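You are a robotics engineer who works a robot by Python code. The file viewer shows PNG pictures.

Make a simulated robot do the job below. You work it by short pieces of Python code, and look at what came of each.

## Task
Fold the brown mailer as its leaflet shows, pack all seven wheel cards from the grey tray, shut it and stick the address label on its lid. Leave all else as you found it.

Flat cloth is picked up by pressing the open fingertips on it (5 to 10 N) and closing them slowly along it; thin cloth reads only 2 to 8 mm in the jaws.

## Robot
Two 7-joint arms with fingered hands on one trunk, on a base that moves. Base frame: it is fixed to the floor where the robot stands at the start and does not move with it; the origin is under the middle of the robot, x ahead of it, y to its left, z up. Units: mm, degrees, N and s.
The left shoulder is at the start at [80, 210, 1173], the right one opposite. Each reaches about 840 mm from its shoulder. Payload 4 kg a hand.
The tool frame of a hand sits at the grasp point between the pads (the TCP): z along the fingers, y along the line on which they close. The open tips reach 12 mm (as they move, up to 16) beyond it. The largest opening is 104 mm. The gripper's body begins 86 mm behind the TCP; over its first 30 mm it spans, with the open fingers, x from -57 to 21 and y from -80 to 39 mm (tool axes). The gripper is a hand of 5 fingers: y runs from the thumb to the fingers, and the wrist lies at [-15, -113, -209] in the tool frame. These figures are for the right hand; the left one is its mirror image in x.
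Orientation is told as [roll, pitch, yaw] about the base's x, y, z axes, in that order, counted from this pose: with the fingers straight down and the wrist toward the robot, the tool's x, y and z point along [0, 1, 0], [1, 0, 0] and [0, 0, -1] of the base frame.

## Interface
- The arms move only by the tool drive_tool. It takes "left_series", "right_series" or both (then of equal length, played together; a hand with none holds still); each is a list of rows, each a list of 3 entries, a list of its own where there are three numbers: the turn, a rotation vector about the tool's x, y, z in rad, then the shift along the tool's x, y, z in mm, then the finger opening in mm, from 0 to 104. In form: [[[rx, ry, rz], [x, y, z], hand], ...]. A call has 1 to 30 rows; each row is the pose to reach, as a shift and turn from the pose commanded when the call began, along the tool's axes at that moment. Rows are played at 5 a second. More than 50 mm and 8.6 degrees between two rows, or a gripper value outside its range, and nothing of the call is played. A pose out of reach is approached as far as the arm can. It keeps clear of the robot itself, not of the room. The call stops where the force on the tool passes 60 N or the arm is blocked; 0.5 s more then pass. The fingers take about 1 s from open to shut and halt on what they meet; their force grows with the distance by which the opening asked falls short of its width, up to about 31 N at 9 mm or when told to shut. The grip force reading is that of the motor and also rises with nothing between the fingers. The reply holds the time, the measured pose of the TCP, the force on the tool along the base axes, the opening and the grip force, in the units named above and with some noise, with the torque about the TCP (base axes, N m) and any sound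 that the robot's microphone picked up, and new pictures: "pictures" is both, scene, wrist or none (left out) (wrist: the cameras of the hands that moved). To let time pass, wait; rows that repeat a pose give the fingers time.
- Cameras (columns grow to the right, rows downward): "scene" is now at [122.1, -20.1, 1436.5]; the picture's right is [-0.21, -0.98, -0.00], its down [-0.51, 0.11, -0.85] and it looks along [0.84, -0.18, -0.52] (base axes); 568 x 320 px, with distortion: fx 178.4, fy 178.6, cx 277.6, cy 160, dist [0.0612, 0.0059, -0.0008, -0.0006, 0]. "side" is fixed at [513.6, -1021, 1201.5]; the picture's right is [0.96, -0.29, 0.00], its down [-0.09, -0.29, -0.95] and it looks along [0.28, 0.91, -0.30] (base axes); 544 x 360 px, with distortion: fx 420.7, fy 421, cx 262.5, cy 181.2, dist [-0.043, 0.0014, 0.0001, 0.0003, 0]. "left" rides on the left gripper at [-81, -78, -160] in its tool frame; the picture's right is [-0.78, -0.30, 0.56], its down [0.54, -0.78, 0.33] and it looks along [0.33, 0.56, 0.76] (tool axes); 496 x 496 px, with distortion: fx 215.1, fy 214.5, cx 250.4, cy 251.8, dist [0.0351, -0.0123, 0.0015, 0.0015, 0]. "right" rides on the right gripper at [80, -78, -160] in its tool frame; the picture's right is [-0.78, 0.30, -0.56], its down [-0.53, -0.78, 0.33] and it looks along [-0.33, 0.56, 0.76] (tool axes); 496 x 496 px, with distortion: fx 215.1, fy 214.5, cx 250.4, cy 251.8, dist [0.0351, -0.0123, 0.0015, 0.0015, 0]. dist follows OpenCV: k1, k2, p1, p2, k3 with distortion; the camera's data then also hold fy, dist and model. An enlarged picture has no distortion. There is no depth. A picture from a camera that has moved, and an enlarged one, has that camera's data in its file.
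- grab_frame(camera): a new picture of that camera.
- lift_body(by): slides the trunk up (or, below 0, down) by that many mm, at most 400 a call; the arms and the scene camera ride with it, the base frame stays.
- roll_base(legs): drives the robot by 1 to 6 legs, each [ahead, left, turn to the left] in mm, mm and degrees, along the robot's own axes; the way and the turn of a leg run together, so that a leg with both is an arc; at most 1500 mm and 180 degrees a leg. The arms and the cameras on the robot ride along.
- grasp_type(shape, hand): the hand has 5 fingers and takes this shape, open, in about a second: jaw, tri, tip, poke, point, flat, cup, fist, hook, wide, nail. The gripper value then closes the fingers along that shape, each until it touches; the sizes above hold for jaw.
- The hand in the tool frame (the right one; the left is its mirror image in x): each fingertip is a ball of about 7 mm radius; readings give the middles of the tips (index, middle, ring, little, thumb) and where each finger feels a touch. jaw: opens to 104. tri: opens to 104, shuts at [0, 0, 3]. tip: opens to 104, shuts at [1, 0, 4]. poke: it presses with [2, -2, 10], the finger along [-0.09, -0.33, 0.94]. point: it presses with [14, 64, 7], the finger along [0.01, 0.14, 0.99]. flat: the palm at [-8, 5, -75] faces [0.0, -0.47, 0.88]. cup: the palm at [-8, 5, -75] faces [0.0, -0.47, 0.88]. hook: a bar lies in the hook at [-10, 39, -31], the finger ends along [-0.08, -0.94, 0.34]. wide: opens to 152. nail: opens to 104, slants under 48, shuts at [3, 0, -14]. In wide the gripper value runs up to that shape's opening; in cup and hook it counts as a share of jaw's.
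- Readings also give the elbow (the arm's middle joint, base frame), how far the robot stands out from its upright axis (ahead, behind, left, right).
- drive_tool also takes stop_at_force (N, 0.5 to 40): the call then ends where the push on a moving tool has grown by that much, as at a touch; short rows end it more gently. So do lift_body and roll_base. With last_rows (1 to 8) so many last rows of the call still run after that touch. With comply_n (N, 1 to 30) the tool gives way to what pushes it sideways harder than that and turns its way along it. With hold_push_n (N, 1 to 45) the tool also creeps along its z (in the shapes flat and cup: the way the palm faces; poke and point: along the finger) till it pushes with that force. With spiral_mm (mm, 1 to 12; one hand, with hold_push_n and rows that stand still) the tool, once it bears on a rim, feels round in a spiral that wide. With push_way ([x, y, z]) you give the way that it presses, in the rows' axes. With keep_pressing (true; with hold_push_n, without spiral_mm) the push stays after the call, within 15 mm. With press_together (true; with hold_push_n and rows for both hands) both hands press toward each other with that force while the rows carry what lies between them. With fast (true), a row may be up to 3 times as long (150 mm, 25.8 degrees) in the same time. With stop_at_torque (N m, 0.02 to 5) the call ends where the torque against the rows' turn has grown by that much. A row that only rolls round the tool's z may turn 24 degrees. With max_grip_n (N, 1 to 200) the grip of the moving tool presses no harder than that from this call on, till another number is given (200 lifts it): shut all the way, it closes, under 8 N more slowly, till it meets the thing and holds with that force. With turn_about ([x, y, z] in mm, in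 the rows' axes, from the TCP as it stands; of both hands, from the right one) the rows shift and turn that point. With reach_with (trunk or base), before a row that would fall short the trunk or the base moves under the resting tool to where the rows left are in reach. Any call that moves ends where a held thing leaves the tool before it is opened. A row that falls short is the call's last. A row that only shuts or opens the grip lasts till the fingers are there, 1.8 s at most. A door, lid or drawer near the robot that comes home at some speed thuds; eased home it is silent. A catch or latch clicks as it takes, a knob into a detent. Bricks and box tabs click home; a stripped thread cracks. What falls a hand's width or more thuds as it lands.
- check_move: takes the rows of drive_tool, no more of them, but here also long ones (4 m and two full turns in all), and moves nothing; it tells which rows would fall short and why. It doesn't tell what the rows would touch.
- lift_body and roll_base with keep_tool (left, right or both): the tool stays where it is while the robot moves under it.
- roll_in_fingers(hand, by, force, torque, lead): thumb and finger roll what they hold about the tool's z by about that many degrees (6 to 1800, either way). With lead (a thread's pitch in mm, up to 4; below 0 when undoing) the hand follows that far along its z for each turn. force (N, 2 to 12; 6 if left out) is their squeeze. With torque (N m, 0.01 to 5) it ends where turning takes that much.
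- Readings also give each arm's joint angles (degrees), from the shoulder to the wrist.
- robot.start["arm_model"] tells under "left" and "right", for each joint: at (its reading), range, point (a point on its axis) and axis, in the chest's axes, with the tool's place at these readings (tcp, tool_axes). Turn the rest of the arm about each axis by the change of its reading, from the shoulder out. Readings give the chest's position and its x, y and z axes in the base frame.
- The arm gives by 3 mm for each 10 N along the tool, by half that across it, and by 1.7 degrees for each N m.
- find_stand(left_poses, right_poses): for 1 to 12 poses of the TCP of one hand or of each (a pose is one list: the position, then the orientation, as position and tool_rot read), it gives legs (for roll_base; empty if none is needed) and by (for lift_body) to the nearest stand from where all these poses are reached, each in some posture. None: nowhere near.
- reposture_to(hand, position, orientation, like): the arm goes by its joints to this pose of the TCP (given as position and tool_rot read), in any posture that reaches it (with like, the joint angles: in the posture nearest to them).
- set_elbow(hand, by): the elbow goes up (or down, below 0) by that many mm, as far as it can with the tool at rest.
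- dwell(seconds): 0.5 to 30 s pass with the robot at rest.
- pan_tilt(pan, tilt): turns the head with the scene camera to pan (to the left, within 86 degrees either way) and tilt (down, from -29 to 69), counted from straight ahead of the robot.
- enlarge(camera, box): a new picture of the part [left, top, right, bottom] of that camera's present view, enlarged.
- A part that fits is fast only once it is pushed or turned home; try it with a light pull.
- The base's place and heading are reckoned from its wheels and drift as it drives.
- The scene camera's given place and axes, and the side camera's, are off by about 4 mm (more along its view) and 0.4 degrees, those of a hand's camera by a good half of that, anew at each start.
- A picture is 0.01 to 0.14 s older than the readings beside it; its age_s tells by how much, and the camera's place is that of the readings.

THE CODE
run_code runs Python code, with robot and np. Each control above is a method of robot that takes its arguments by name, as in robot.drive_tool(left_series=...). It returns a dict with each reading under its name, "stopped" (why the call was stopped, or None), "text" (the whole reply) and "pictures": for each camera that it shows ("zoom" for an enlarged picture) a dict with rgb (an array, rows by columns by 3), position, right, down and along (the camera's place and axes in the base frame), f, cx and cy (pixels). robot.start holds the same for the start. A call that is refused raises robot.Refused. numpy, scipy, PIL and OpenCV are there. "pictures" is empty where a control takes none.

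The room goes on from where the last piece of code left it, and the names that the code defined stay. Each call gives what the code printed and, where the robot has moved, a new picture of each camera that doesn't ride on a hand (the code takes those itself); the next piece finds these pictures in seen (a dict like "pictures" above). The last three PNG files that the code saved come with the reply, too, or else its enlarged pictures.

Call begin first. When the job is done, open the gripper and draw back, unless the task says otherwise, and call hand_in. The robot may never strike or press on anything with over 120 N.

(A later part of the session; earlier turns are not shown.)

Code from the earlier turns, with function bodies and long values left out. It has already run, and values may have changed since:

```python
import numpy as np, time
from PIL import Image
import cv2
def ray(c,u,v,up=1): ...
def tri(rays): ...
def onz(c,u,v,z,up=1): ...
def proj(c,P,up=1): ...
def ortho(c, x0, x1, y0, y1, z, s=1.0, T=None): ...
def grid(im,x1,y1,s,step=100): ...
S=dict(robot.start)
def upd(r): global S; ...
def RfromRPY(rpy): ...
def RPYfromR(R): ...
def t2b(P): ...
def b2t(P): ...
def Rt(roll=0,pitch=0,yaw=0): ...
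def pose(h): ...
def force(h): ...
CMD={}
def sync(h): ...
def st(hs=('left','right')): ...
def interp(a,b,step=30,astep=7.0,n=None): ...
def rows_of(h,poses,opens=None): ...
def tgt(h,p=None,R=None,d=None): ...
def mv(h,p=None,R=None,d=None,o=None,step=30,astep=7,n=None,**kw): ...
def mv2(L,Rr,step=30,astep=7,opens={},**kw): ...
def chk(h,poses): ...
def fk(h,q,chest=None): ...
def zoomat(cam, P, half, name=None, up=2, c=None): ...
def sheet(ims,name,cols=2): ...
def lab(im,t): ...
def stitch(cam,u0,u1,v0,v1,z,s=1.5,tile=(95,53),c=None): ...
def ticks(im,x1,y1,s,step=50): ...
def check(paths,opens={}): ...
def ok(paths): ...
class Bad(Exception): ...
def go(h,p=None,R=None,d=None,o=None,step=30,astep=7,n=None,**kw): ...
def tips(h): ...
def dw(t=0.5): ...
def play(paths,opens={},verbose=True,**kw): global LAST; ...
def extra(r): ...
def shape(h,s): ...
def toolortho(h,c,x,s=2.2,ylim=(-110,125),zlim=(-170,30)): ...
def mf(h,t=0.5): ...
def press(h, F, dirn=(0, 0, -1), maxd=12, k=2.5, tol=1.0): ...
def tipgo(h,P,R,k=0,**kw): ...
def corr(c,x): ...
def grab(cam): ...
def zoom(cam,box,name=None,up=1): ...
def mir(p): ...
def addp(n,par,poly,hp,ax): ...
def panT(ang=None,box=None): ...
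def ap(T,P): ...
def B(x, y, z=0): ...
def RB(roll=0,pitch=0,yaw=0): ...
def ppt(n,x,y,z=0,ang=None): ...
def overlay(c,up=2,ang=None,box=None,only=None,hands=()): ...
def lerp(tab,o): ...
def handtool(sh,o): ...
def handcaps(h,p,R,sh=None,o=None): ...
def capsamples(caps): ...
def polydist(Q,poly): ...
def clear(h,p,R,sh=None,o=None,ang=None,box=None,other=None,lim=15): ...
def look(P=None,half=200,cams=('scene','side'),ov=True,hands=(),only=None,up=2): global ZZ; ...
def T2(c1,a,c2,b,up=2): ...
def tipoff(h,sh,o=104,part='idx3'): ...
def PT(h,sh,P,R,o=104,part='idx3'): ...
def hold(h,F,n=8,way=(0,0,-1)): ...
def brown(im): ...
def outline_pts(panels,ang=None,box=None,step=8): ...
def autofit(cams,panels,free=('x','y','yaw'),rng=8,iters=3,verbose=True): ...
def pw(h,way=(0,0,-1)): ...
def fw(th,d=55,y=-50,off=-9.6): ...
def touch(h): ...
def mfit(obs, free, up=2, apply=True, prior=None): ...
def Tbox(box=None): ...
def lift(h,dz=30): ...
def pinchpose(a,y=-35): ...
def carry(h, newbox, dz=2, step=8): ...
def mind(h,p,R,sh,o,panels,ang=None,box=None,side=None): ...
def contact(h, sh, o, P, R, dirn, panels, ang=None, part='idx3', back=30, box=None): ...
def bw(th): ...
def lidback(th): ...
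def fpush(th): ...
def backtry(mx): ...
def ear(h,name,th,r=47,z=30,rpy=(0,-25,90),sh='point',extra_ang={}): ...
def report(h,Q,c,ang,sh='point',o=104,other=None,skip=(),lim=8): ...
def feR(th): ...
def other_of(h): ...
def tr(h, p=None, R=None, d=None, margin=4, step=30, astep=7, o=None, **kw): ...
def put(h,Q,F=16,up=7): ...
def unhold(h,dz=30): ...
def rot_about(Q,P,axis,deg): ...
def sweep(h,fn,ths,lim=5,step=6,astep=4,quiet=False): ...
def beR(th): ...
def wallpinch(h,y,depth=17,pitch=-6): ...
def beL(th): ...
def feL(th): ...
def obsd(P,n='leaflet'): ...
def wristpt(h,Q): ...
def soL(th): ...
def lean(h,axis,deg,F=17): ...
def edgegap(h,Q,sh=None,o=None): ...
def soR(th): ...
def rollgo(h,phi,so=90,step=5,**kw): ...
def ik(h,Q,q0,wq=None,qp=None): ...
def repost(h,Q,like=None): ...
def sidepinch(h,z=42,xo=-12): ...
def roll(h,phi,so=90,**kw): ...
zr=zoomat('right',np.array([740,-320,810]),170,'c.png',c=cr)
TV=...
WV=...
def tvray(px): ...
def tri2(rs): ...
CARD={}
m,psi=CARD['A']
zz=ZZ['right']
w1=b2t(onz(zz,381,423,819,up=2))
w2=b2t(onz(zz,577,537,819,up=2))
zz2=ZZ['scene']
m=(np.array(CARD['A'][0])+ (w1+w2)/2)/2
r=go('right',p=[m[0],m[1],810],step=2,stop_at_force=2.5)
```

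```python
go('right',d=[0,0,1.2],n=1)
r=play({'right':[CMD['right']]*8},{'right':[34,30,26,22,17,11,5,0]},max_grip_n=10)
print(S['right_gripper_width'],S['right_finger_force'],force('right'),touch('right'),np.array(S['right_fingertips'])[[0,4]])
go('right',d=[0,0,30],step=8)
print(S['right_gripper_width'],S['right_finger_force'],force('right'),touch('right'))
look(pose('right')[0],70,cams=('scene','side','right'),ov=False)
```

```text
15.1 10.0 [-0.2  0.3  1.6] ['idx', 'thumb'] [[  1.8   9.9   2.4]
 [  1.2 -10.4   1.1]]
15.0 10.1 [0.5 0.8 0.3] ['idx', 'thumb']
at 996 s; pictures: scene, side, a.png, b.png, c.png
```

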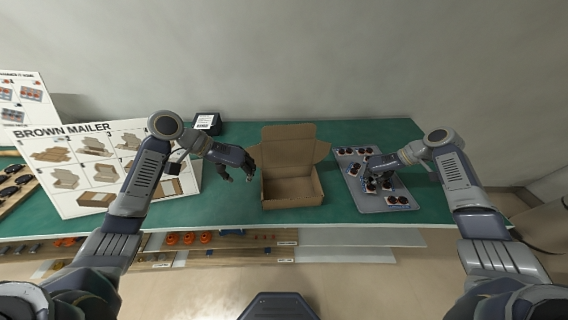

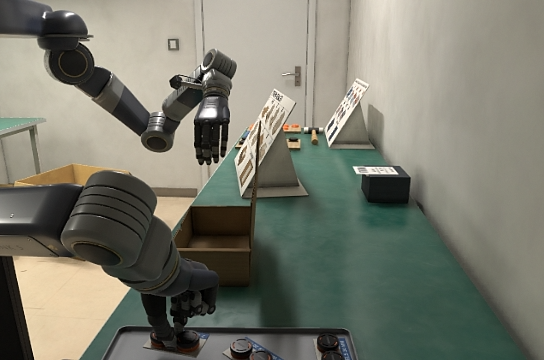

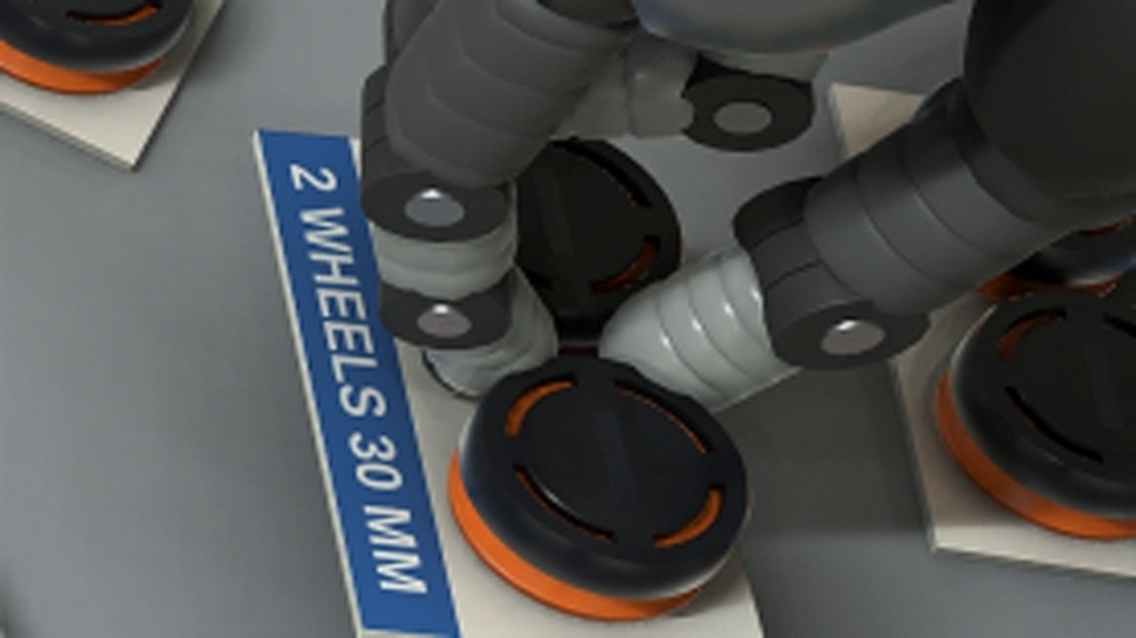

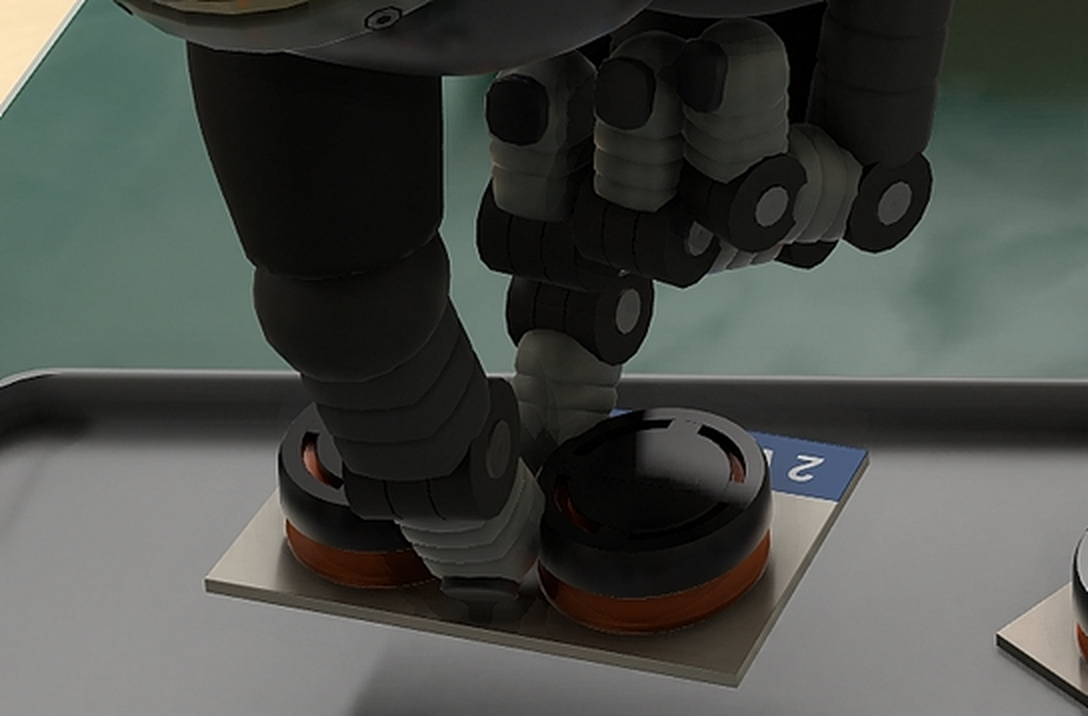

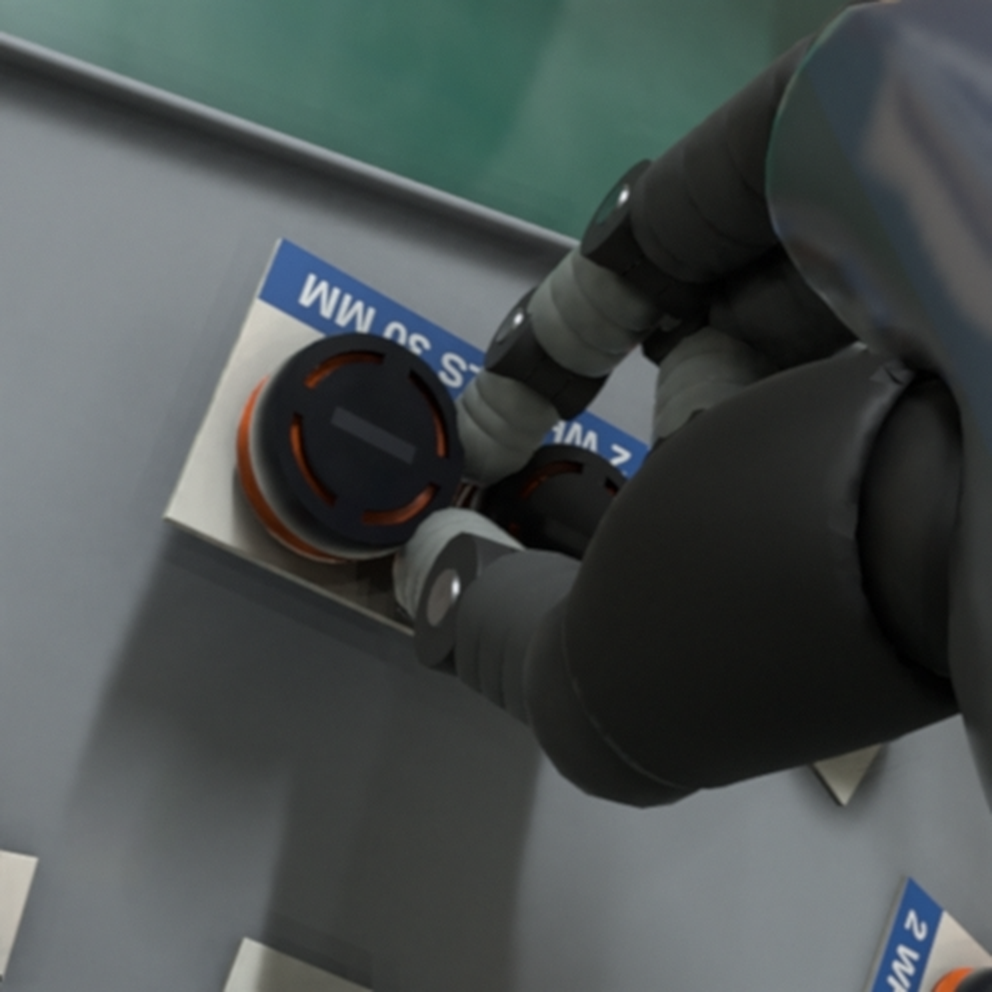

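```python
tr('left',p=[545,330,950],R=Rt(0,-5,-45))
def place(x,y,layer,pit):
    h='right'; z0=3.1+14.5+layer*16
    go(h,p=np.r_[CMD[h][0][:2],915],step=25)
    tr(h,p=B(min(x,10),-150,115),R=RB(0,pit,0),step=25,margin=6)
    tr(h,p=B(min(x,15),y,112),step=25)
    tr(h,p=B(x,y,z0+30),step=15,margin=1.5)
    tr(h,p=B(x,y,z0+7),step=8,margin=0.5); print('above',force(h),touch(h))
    r=go(h,p=B(x,y,z0-4),step=1.5,stop_at_force=2.0); 
    print('down',np.linalg.inv(Tbox())@np.r_[pose(h)[0],1],force(h),touch(h),S['right_gripper_width'])
place(26,42,0,-3)
look(B(0,0,30),130,cams=('scene','side','right'),ov=False)
```

```text
above [-0.2 -1.2 -0.1] ['idx', 'thumb']
     stopped in row 8 (right hand) : the force on the tool changed by as much as was asked; the commanded p
down [25.3 43.  15.2  1. ] [ 0.6  0.2 -0.7] ['idx', 'thumb'] 12.7
at 1010 s; pictures: scene, side, a.png, b.png, c.png
```

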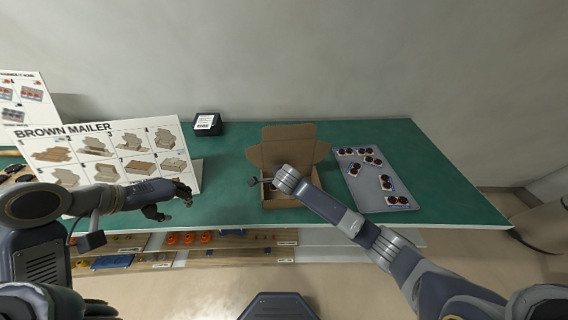

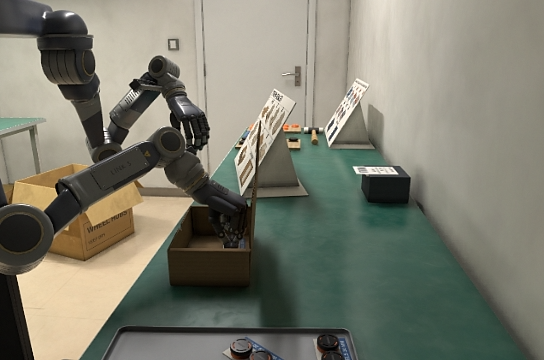

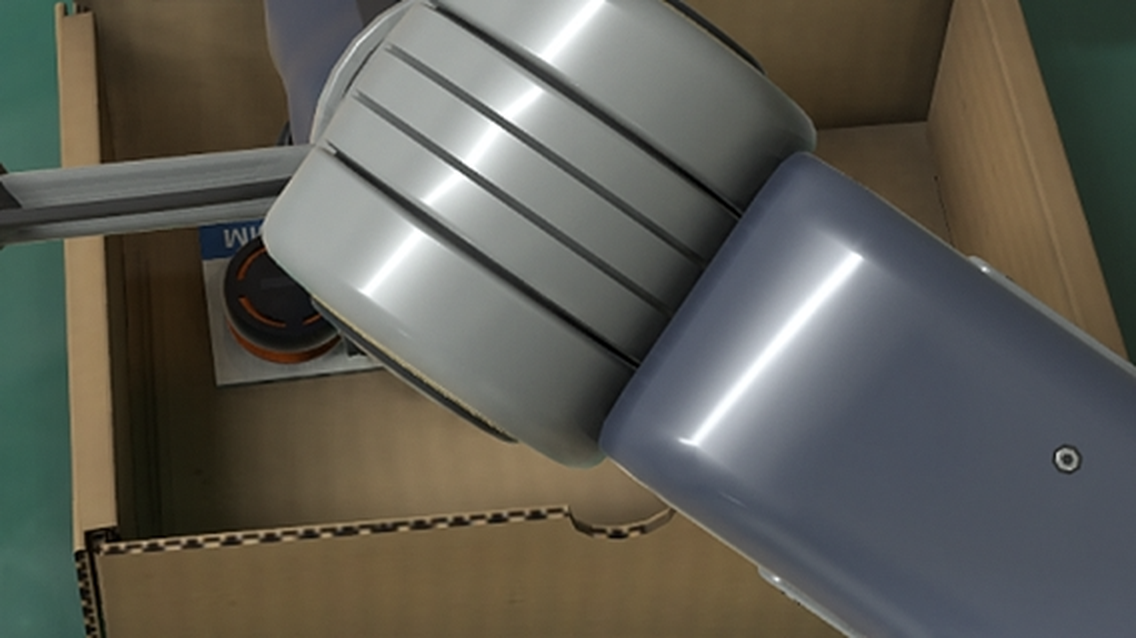

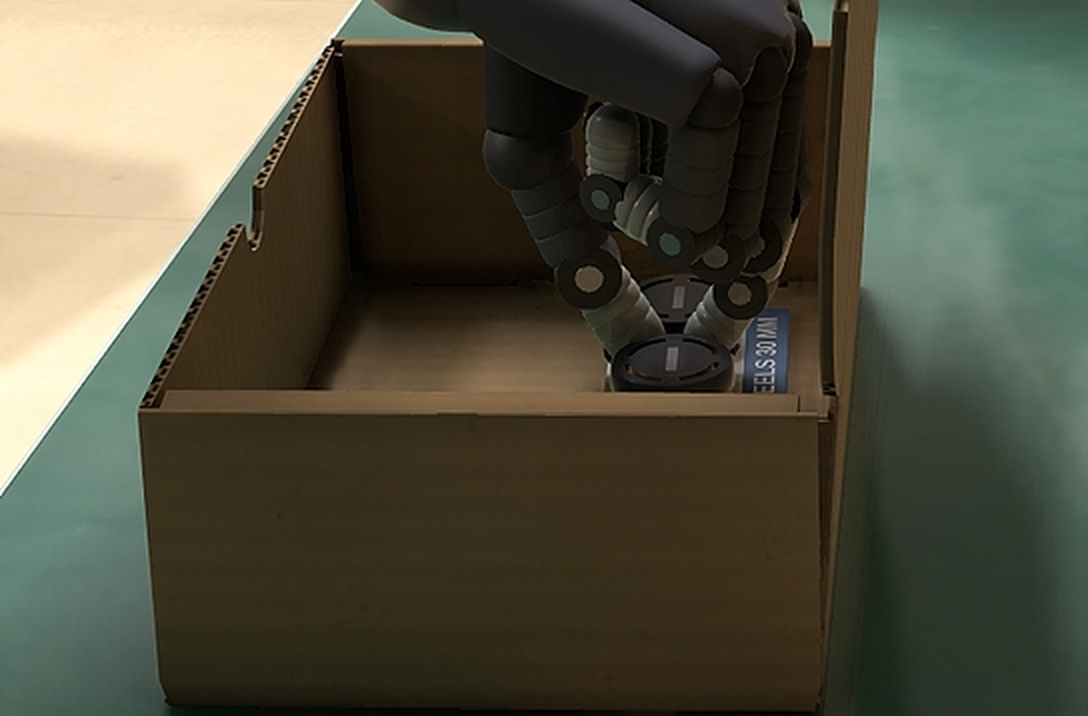

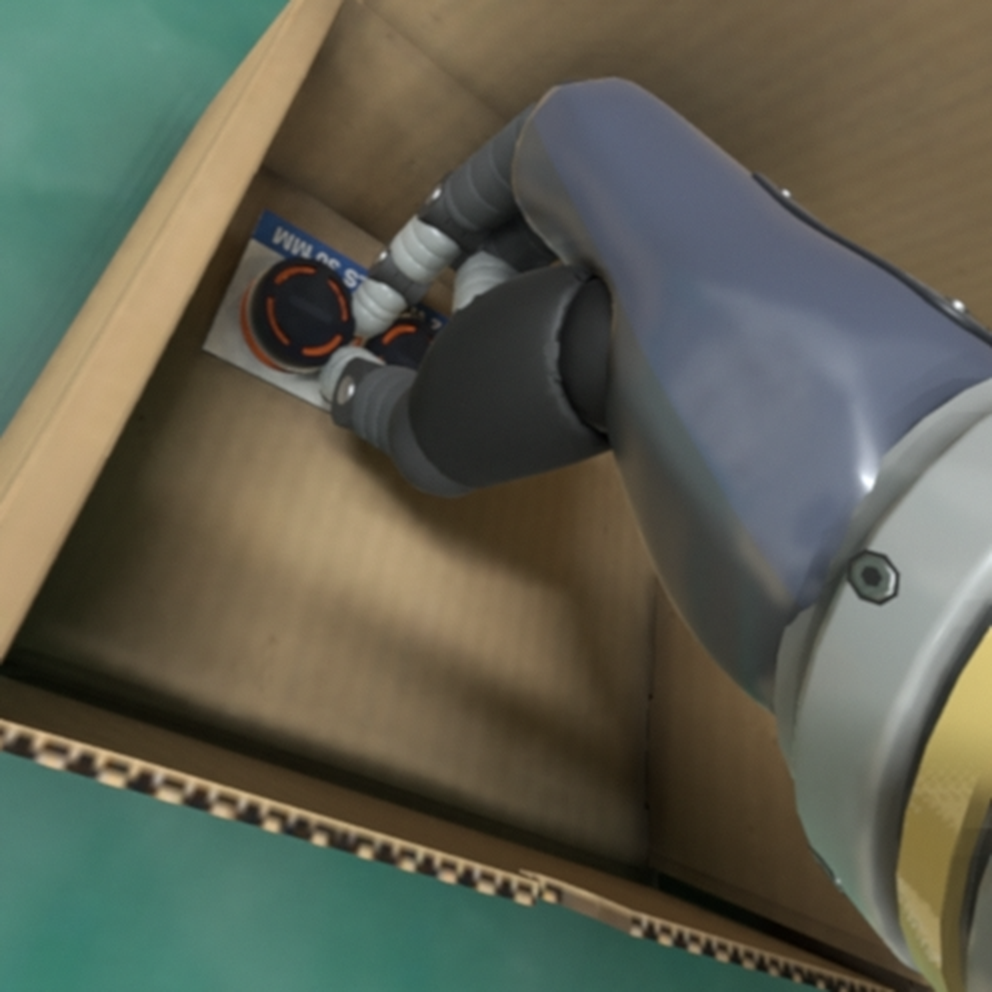

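```python
def release():
    h='right'
    play({h:[CMD[h]]*4},{h:[10,18,22,22]}); print('open',S['right_gripper_width'],force(h),touch(h))
    q=np.linalg.inv(Tbox())@np.r_[CMD[h][0],1]
    go(h,d=[0,0,22],step=6); print('up',force(h),touch(h))
    tr(h,p=B(np.clip(q[0],-10,15),q[1],112),step=20,margin=0)
def hover(k):
    h='right'; m,psi=CARD[k]; m=m+[0,2.5,0]
    tr(h,p=B(5,-170,115),step=30,margin=4)
    if m[0]>760: tr(h,p=[720,-280,915],R=Rt(0,0,psi/2+10),o=36,step=30)
    tr(h,p=[m[0],m[1],900],R=Rt(0,0,psi),o=36,step=30)
    go(h,p=[m[0],m[1],838],step=15)
    zz=zoomat('right',np.array([m[0],m[1],822]),70,c=grab('right'))
    im=np.array(Image.fromarray(zz['rgb']).resize((992,992),Image.LANCZOS)); p,R=pose(h)
    for s in (-18,18):
        C=np.r_[(p+R[:,0]*s)[:2],819]; ring=[C+15*np.array([np.cos(a),np.sin(a),0]) for a in np.linspace(0,6.283,40)]
        cv2.polylines(im,[np.round(proj(zz,t2b(np.array(ring)),2)*8).astype(np.int32)],True,(0,255,255),1,cv2.LINE_AA,3)
    Image.fromarray(im).save('c.png'); return zz
release()
zz=hover('D')
look(B(0,0,20),140,cams=('scene',),ov=False)
```

```text
open 21.7 [-0.3 -0.3 -0.4] []
up [ 0.1 -0.4  0.1] []
  ! right off target by [-0.9 -3.9  2.3]
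at 1020 s; pictures: scene, side, c.png, a.png
```

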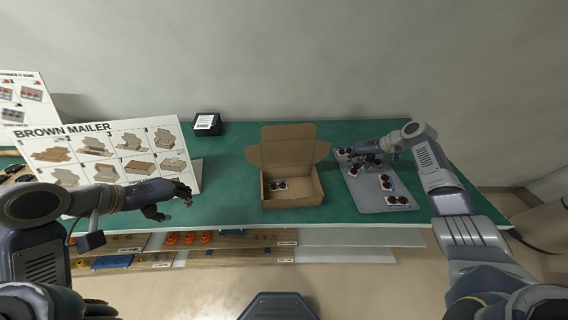

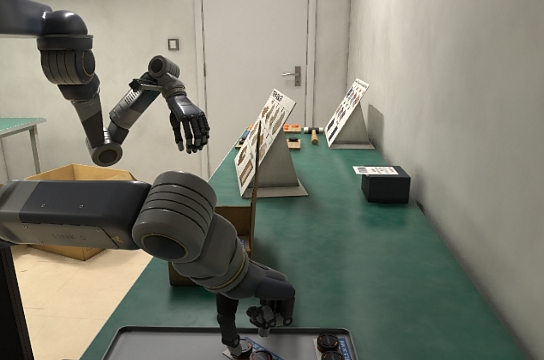

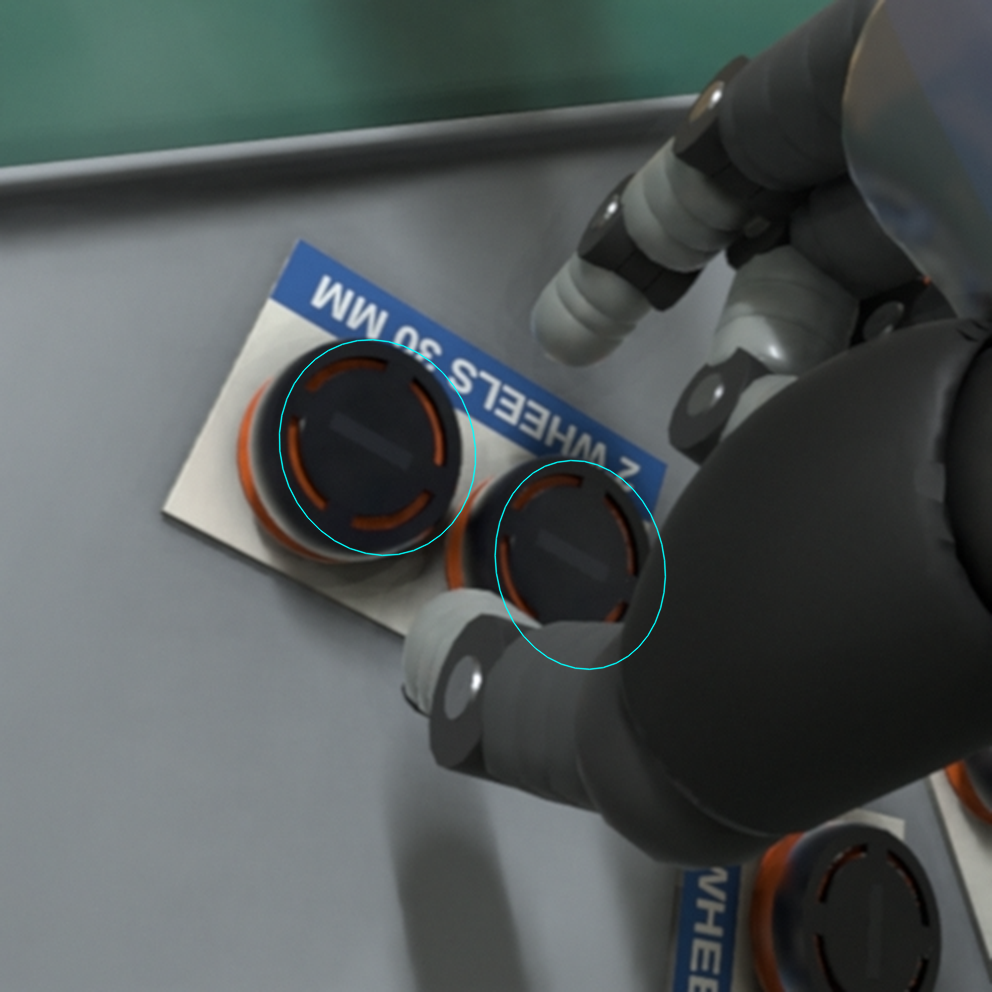

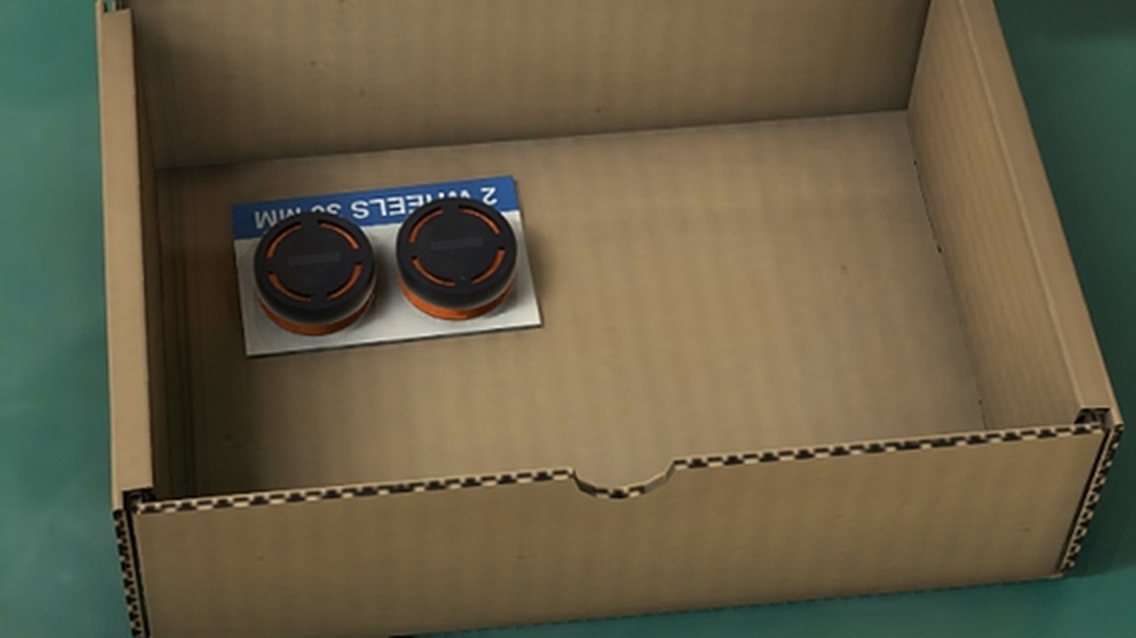

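```python
def pick(d=(0,0)):
    h='right'; p=CMD[h][0]+np.r_[d,0]
    go(h,p=[p[0],p[1],824],step=6)
    r=go(h,p=[p[0],p[1],813],step=2,stop_at_force=2.5,verbose=False); print('touch',pose(h)[0],force(h),touch(h))
    if pose(h)[0][2]>820: raise Bad('high')
    go(h,d=[0,0,1.2],n=1)
    play({h:[CMD[h]]*7},{h:[31,27,22,17,11,5,0]},max_grip_n=10)
    print('grip',S['right_gripper_width'],S['right_finger_force'],force(h),touch(h),np.array(S['right_fingertips'])[[0,4]].ravel())
    go(h,d=[0,0,30],step=8)
    print('lift',S['right_gripper_width'],S['right_finger_force'],force(h),touch(h))
    if not 9<S['right_gripper_width']<22: raise Bad('grip')
    go(h,p=np.r_[CMD[h][0][:2],915],step=25)
    if CMD[h][0][0]>760: tr(h,p=[700,-260,915],R=Rt(0,0,25),step=25)
pick()
place(26,-37,0,-3)
release()
zz=hover('B')
look(B(0,0,20),140,cams=('scene',),ov=False)
```

```text
touch [ 803.7 -279.8  818.6] [-0.   0.3  0.5] ['idx']
grip 10.0 10.2 [ 0.2 -0.6  0.2] ['idx', 'thumb'] [ 2.1  7.2  1.7  0.  -7.6  0.5]
lift 10.2 10.1 [-0.1 -1.1  0. ] ['idx', 'thumb']
above [-0.1 -0.6 -0.1] ['idx', 'thumb']
     stopped in row 7 (right hand) : the force on the tool changed by as much as was asked; the commanded p
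down [ 25.6 -36.8  17.6   1. ] [ 0.7 -1.   1.6] ['idx', 'thumb'] 10.1
open 21.4 [ 0.  -0.6  0.5] []
up [-0.3  0.9  0.4] []
at 1048 s; pictures: scene, side, c.png, a.png
```

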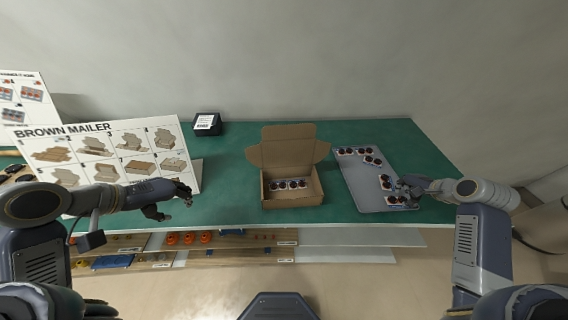

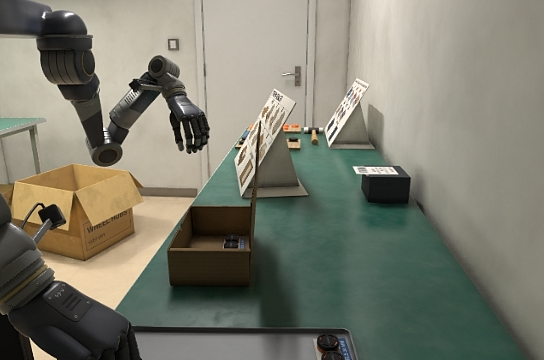

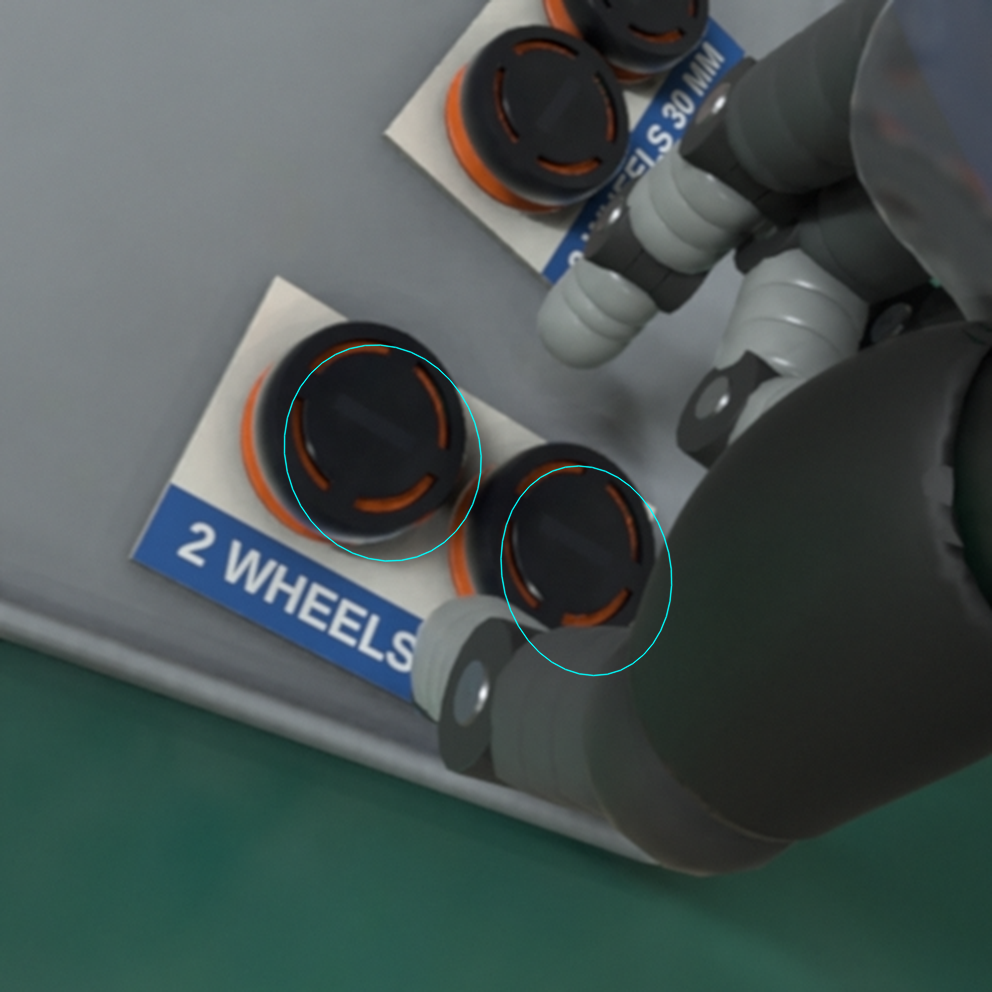

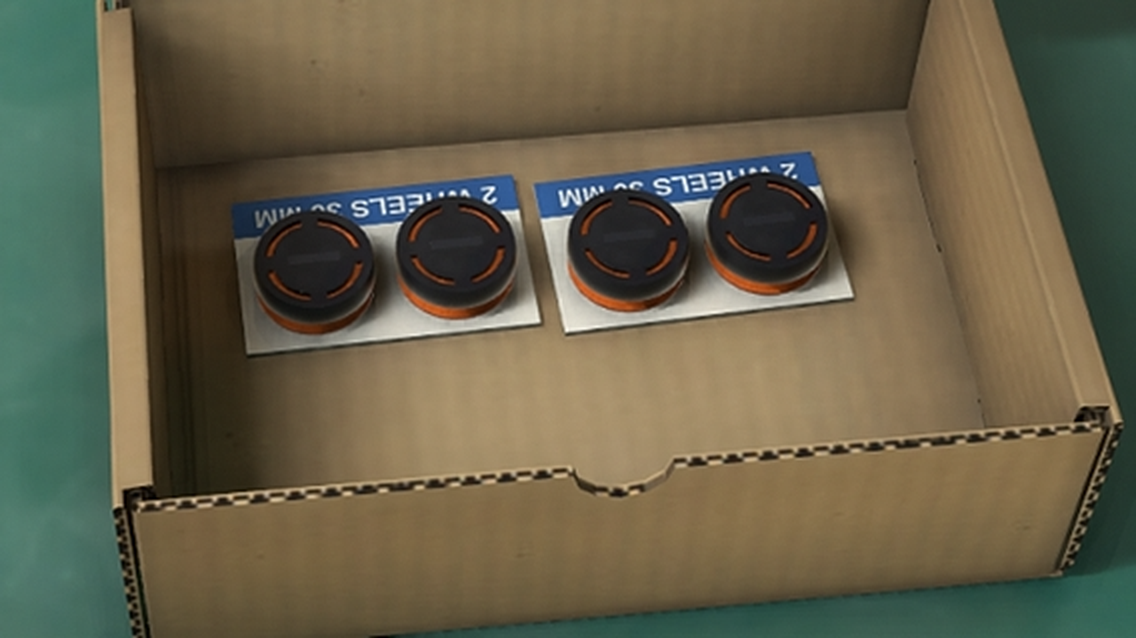

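```python
def pick(d=(0,0)):
    h='right'; p=CMD[h][0]+np.r_[d,0]
    go(h,p=[p[0],p[1],824],step=6,o=31)
    r=go(h,p=[p[0],p[1],813],step=2,stop_at_force=3,verbose=False); print('touch',pose(h)[0],force(h),touch(h))
    if pose(h)[0][2]>820: raise Bad('high')
    play({h:[CMD[h]]*6},{h:[27,22,17,11,5,0]},max_grip_n=10)
    print('grip',S['right_gripper_width'],S['right_finger_force'],force(h),touch(h),np.array(S['right_fingertips'])[[0,4]].ravel())
    go(h,d=[0,0,30],step=8)
    print('lift',S['right_gripper_width'],S['right_finger_force'],force(h),touch(h))
    if not 8<S['right_gripper_width']<22: raise Bad('grip')
    go(h,p=np.r_[CMD[h][0][:2],915],step=25)
    if CMD[h][0][0]>760: tr(h,p=[700,-260,915],R=Rt(0,0,25),step=25)
pick((2,0.7))
place(-14,41,0,3)
release()
zz=hover('C')
look(B(0,0,20),140,cams=('scene',),ov=False)
```

```text
touch [ 655.2 -388.1  818.7] [-0.9 -0.1 -0.2] []
grip 11.4 10.1 [0.3 0.6 0.9] ['idx', 'thumb'] [ 1.9  6.6  2.  -0.2 -9.   0.7]
lift 11.3 9.9 [ 0.7  0.7 -0.3] ['idx', 'thumb']
above [-0.4  0.3  0.2] ['idx', 'thumb']
     stopped in row 6 (right hand) : the force on the tool changed by as much as was asked; the commanded p
down [-13.4  42.6  18.    1. ] [ 0.3 -0.1  0.4] ['idx', 'thumb'] 11.1
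open 21.4 [ 0.7  0.6 -0.5] []
up [ 0.5  0.2 -0.5] []
at 1075 s; pictures: scene, side, c.png, a.png
```

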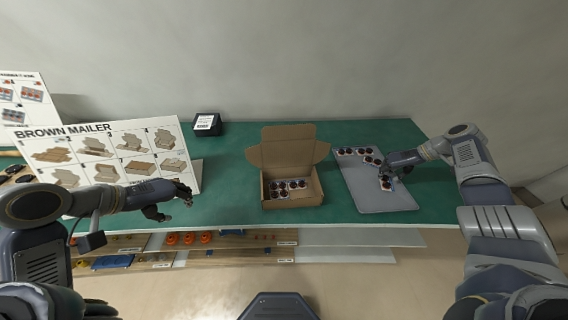

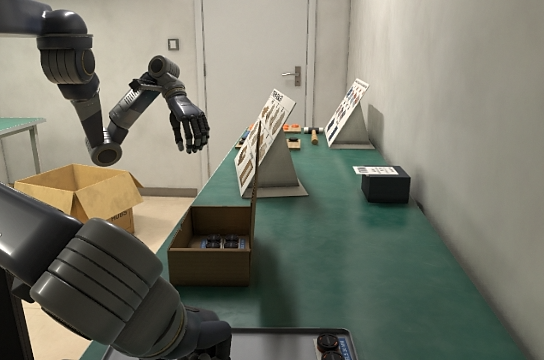

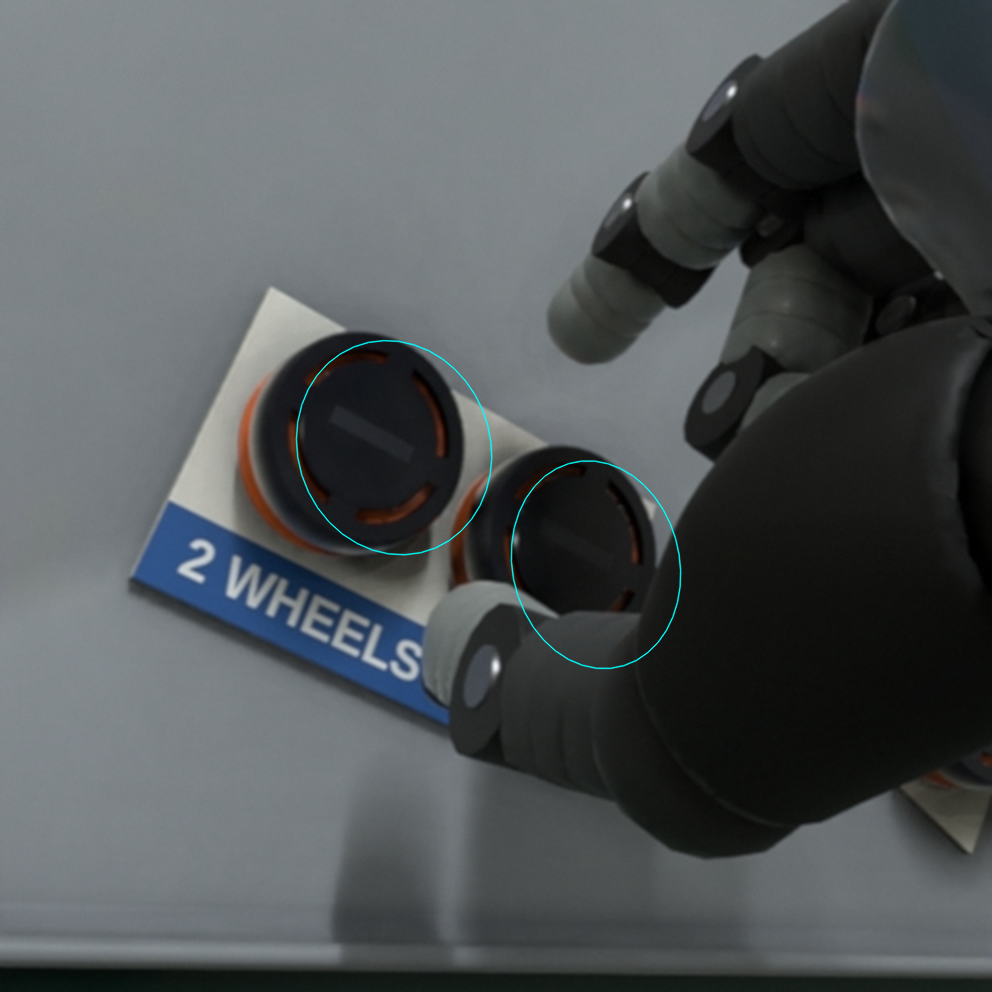

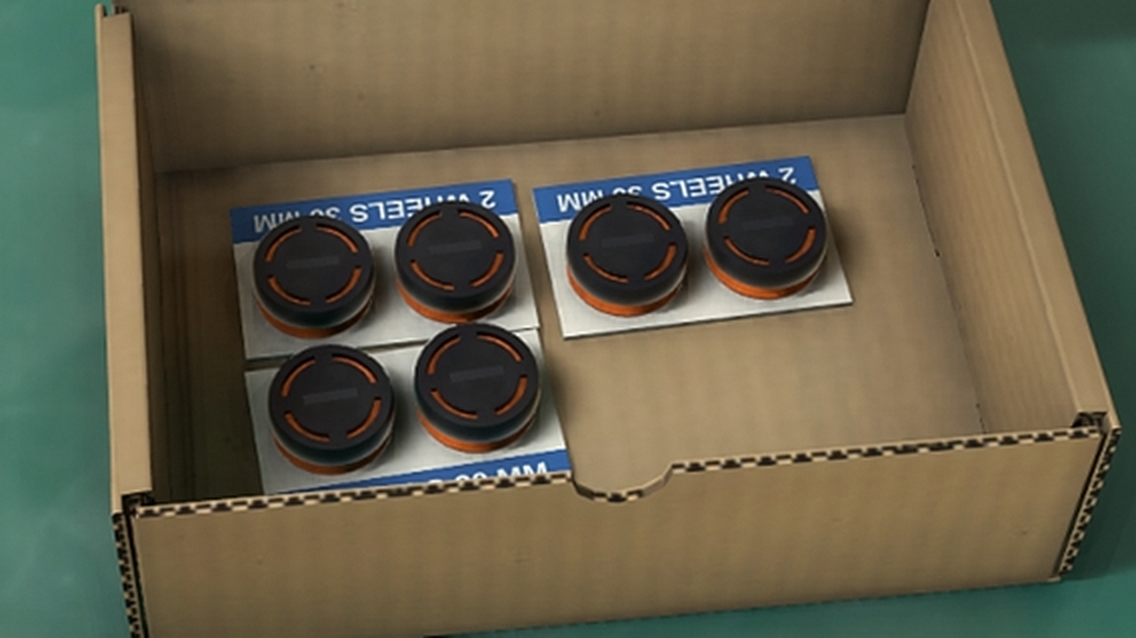

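```python
pick((-2,0.4))
place(-14.5,-37,0,3)
release()
zz=hover('E')
look(B(0,0,20),140,cams=('scene',),ov=False)
```

```text
touch [ 737.  -379.6  818.7] [-0.2 -0.8  1.2] ['thumb']
     stopped in row 3 (right hand) : the held thing left the tool; the commanded pose is now the measured o
grip 16.3 9.9 [ 0.8 -0.2 -0.2] ['idx', 'thumb'] [ 1.2  9.3  2.1  0.1 -9.8  0.7]
lift 10.6 9.5 [ 1.  -0.  -0.2] ['idx', 'thumb']
above [-0.2 -0.4  0.2] ['idx', 'thumb']
     stopped in row 7 (right hand) : the force on the tool changed by as much as was asked; the commanded p
down [-16.1 -37.4  17.5   1. ] [0.2 0.4 1.6] ['idx', 'thumb'] 8.0
open 21.6 [0.4 0.7 0.6] []
up [ 0.   0.2 -0.1] []
  ! right off target by [ 2.5 -3.2  2. ]
at 1101 s; pictures: scene, side, c.png, a.png
```

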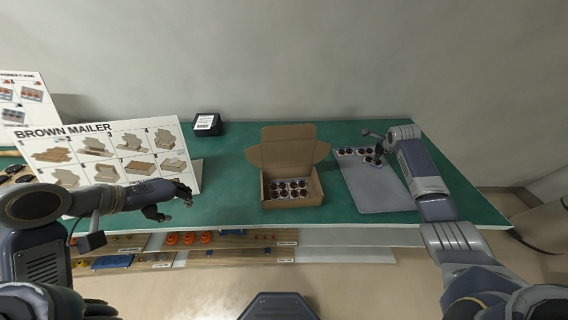

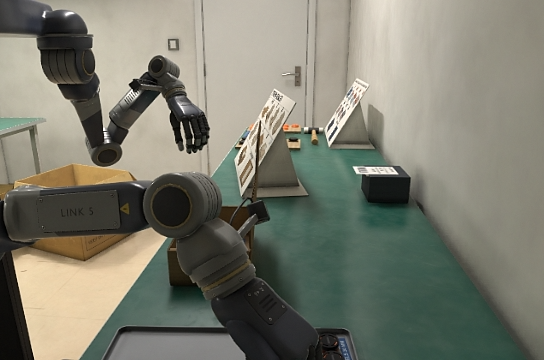

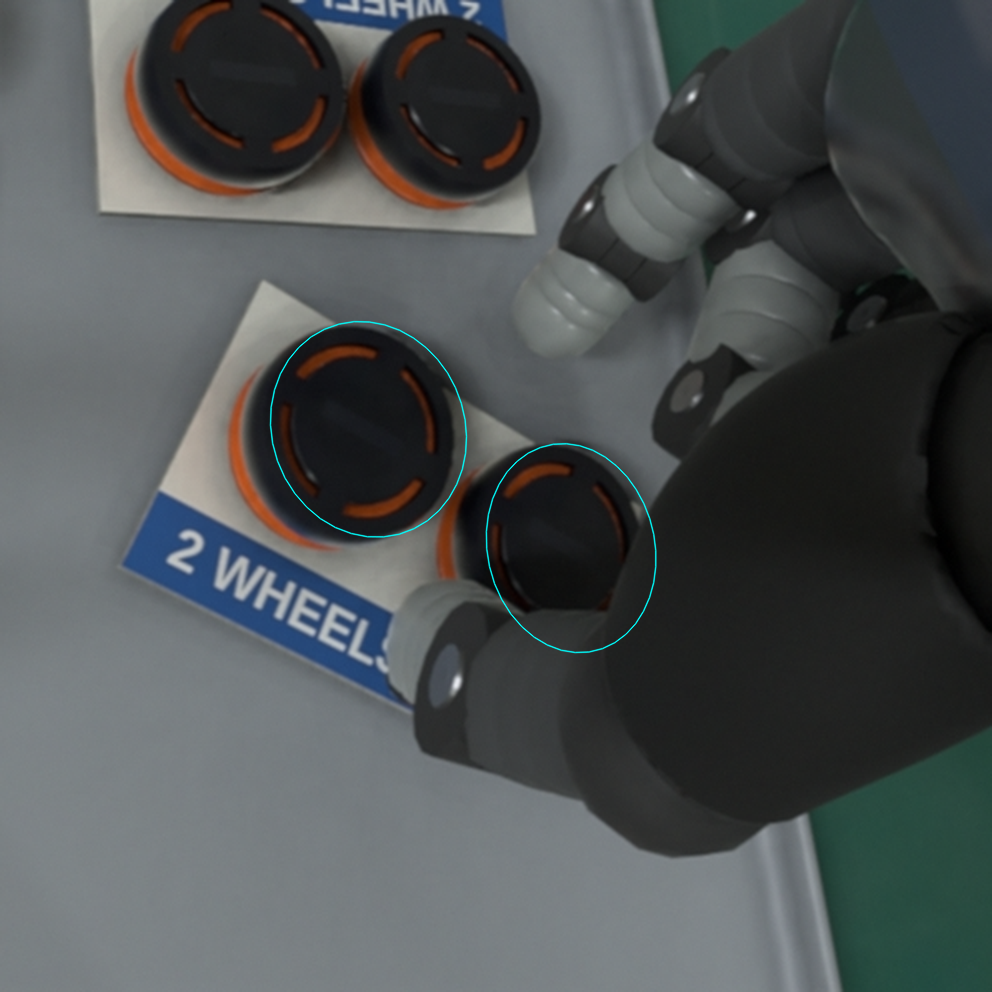

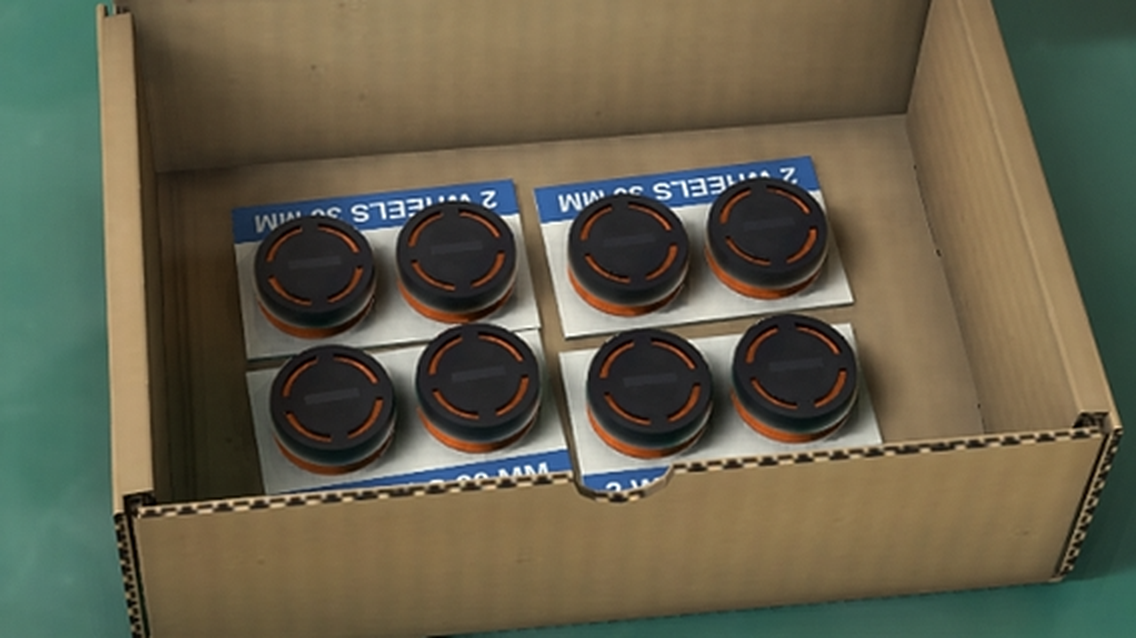

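```python
def pick(d=(0,0)):
    h='right'; p=CMD[h][0]+np.r_[d,0]
    go(h,p=[p[0],p[1],824],step=6,o=31)
    r=go(h,p=[p[0],p[1],813],step=2,stop_at_force=3,verbose=False); print('touch',pose(h)[0],force(h),touch(h))
    if pose(h)[0][2]>820.5: raise Bad('high')
    P,R=CMD[h]
    play({h:[(P-[0,0,z],R) for z in (0,0.3,0.7,1.1,1.4,1.5,1.5)]},{h:[27,22,17,11,5,0,0]},max_grip_n=8)
    print('grip',S['right_gripper_width'],S['right_finger_force'],force(h),touch(h),np.array(S['right_fingertips'])[[0,4]].ravel())
    go(h,d=[0,0,8],step=3); go(h,d=[0,0,22],step=8)
    print('lift',S['right_gripper_width'],S['right_finger_force'],force(h),touch(h))
    if not 8<S['right_gripper_width']<22: raise Bad('grip')
    go(h,p=np.r_[CMD[h][0][:2],915],step=25)
    if CMD[h][0][0]>760: tr(h,p=[700,-260,915],R=Rt(0,0,10),step=25)
pick((0,0))
place(-12,2,1,1)
release()
zz=hover('F')
look(B(0,0,20),140,cams=('scene',),ov=False)
```

```text
touch [ 850.9 -371.8  818. ] [ 0.3  0.2 -0.5] []
grip 11.6 8.2 [-1.1  0.2  3.1] ['idx', 'thumb'] [  1.1   9.2   2.4   0.5 -11.9   1.4]
lift 11.7 8.3 [ 0.2 -0.3  0.2] ['idx', 'thumb']
above [-0.2 -0.7  0.1] ['idx', 'thumb']
     stopped in row 7 (right hand) : the force on the tool changed by as much as was asked; the commanded p
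down [-12.1   1.5  29.6   1. ] [-0.4  0.8  3. ] ['idx', 'thumb'] 10.8
open 21.4 [-0.5  0.3  0.9] ['idx']
up [ 0.2  0.4 -0.9] []
at 1132 s; pictures: scene, side, c.png, a.png
```

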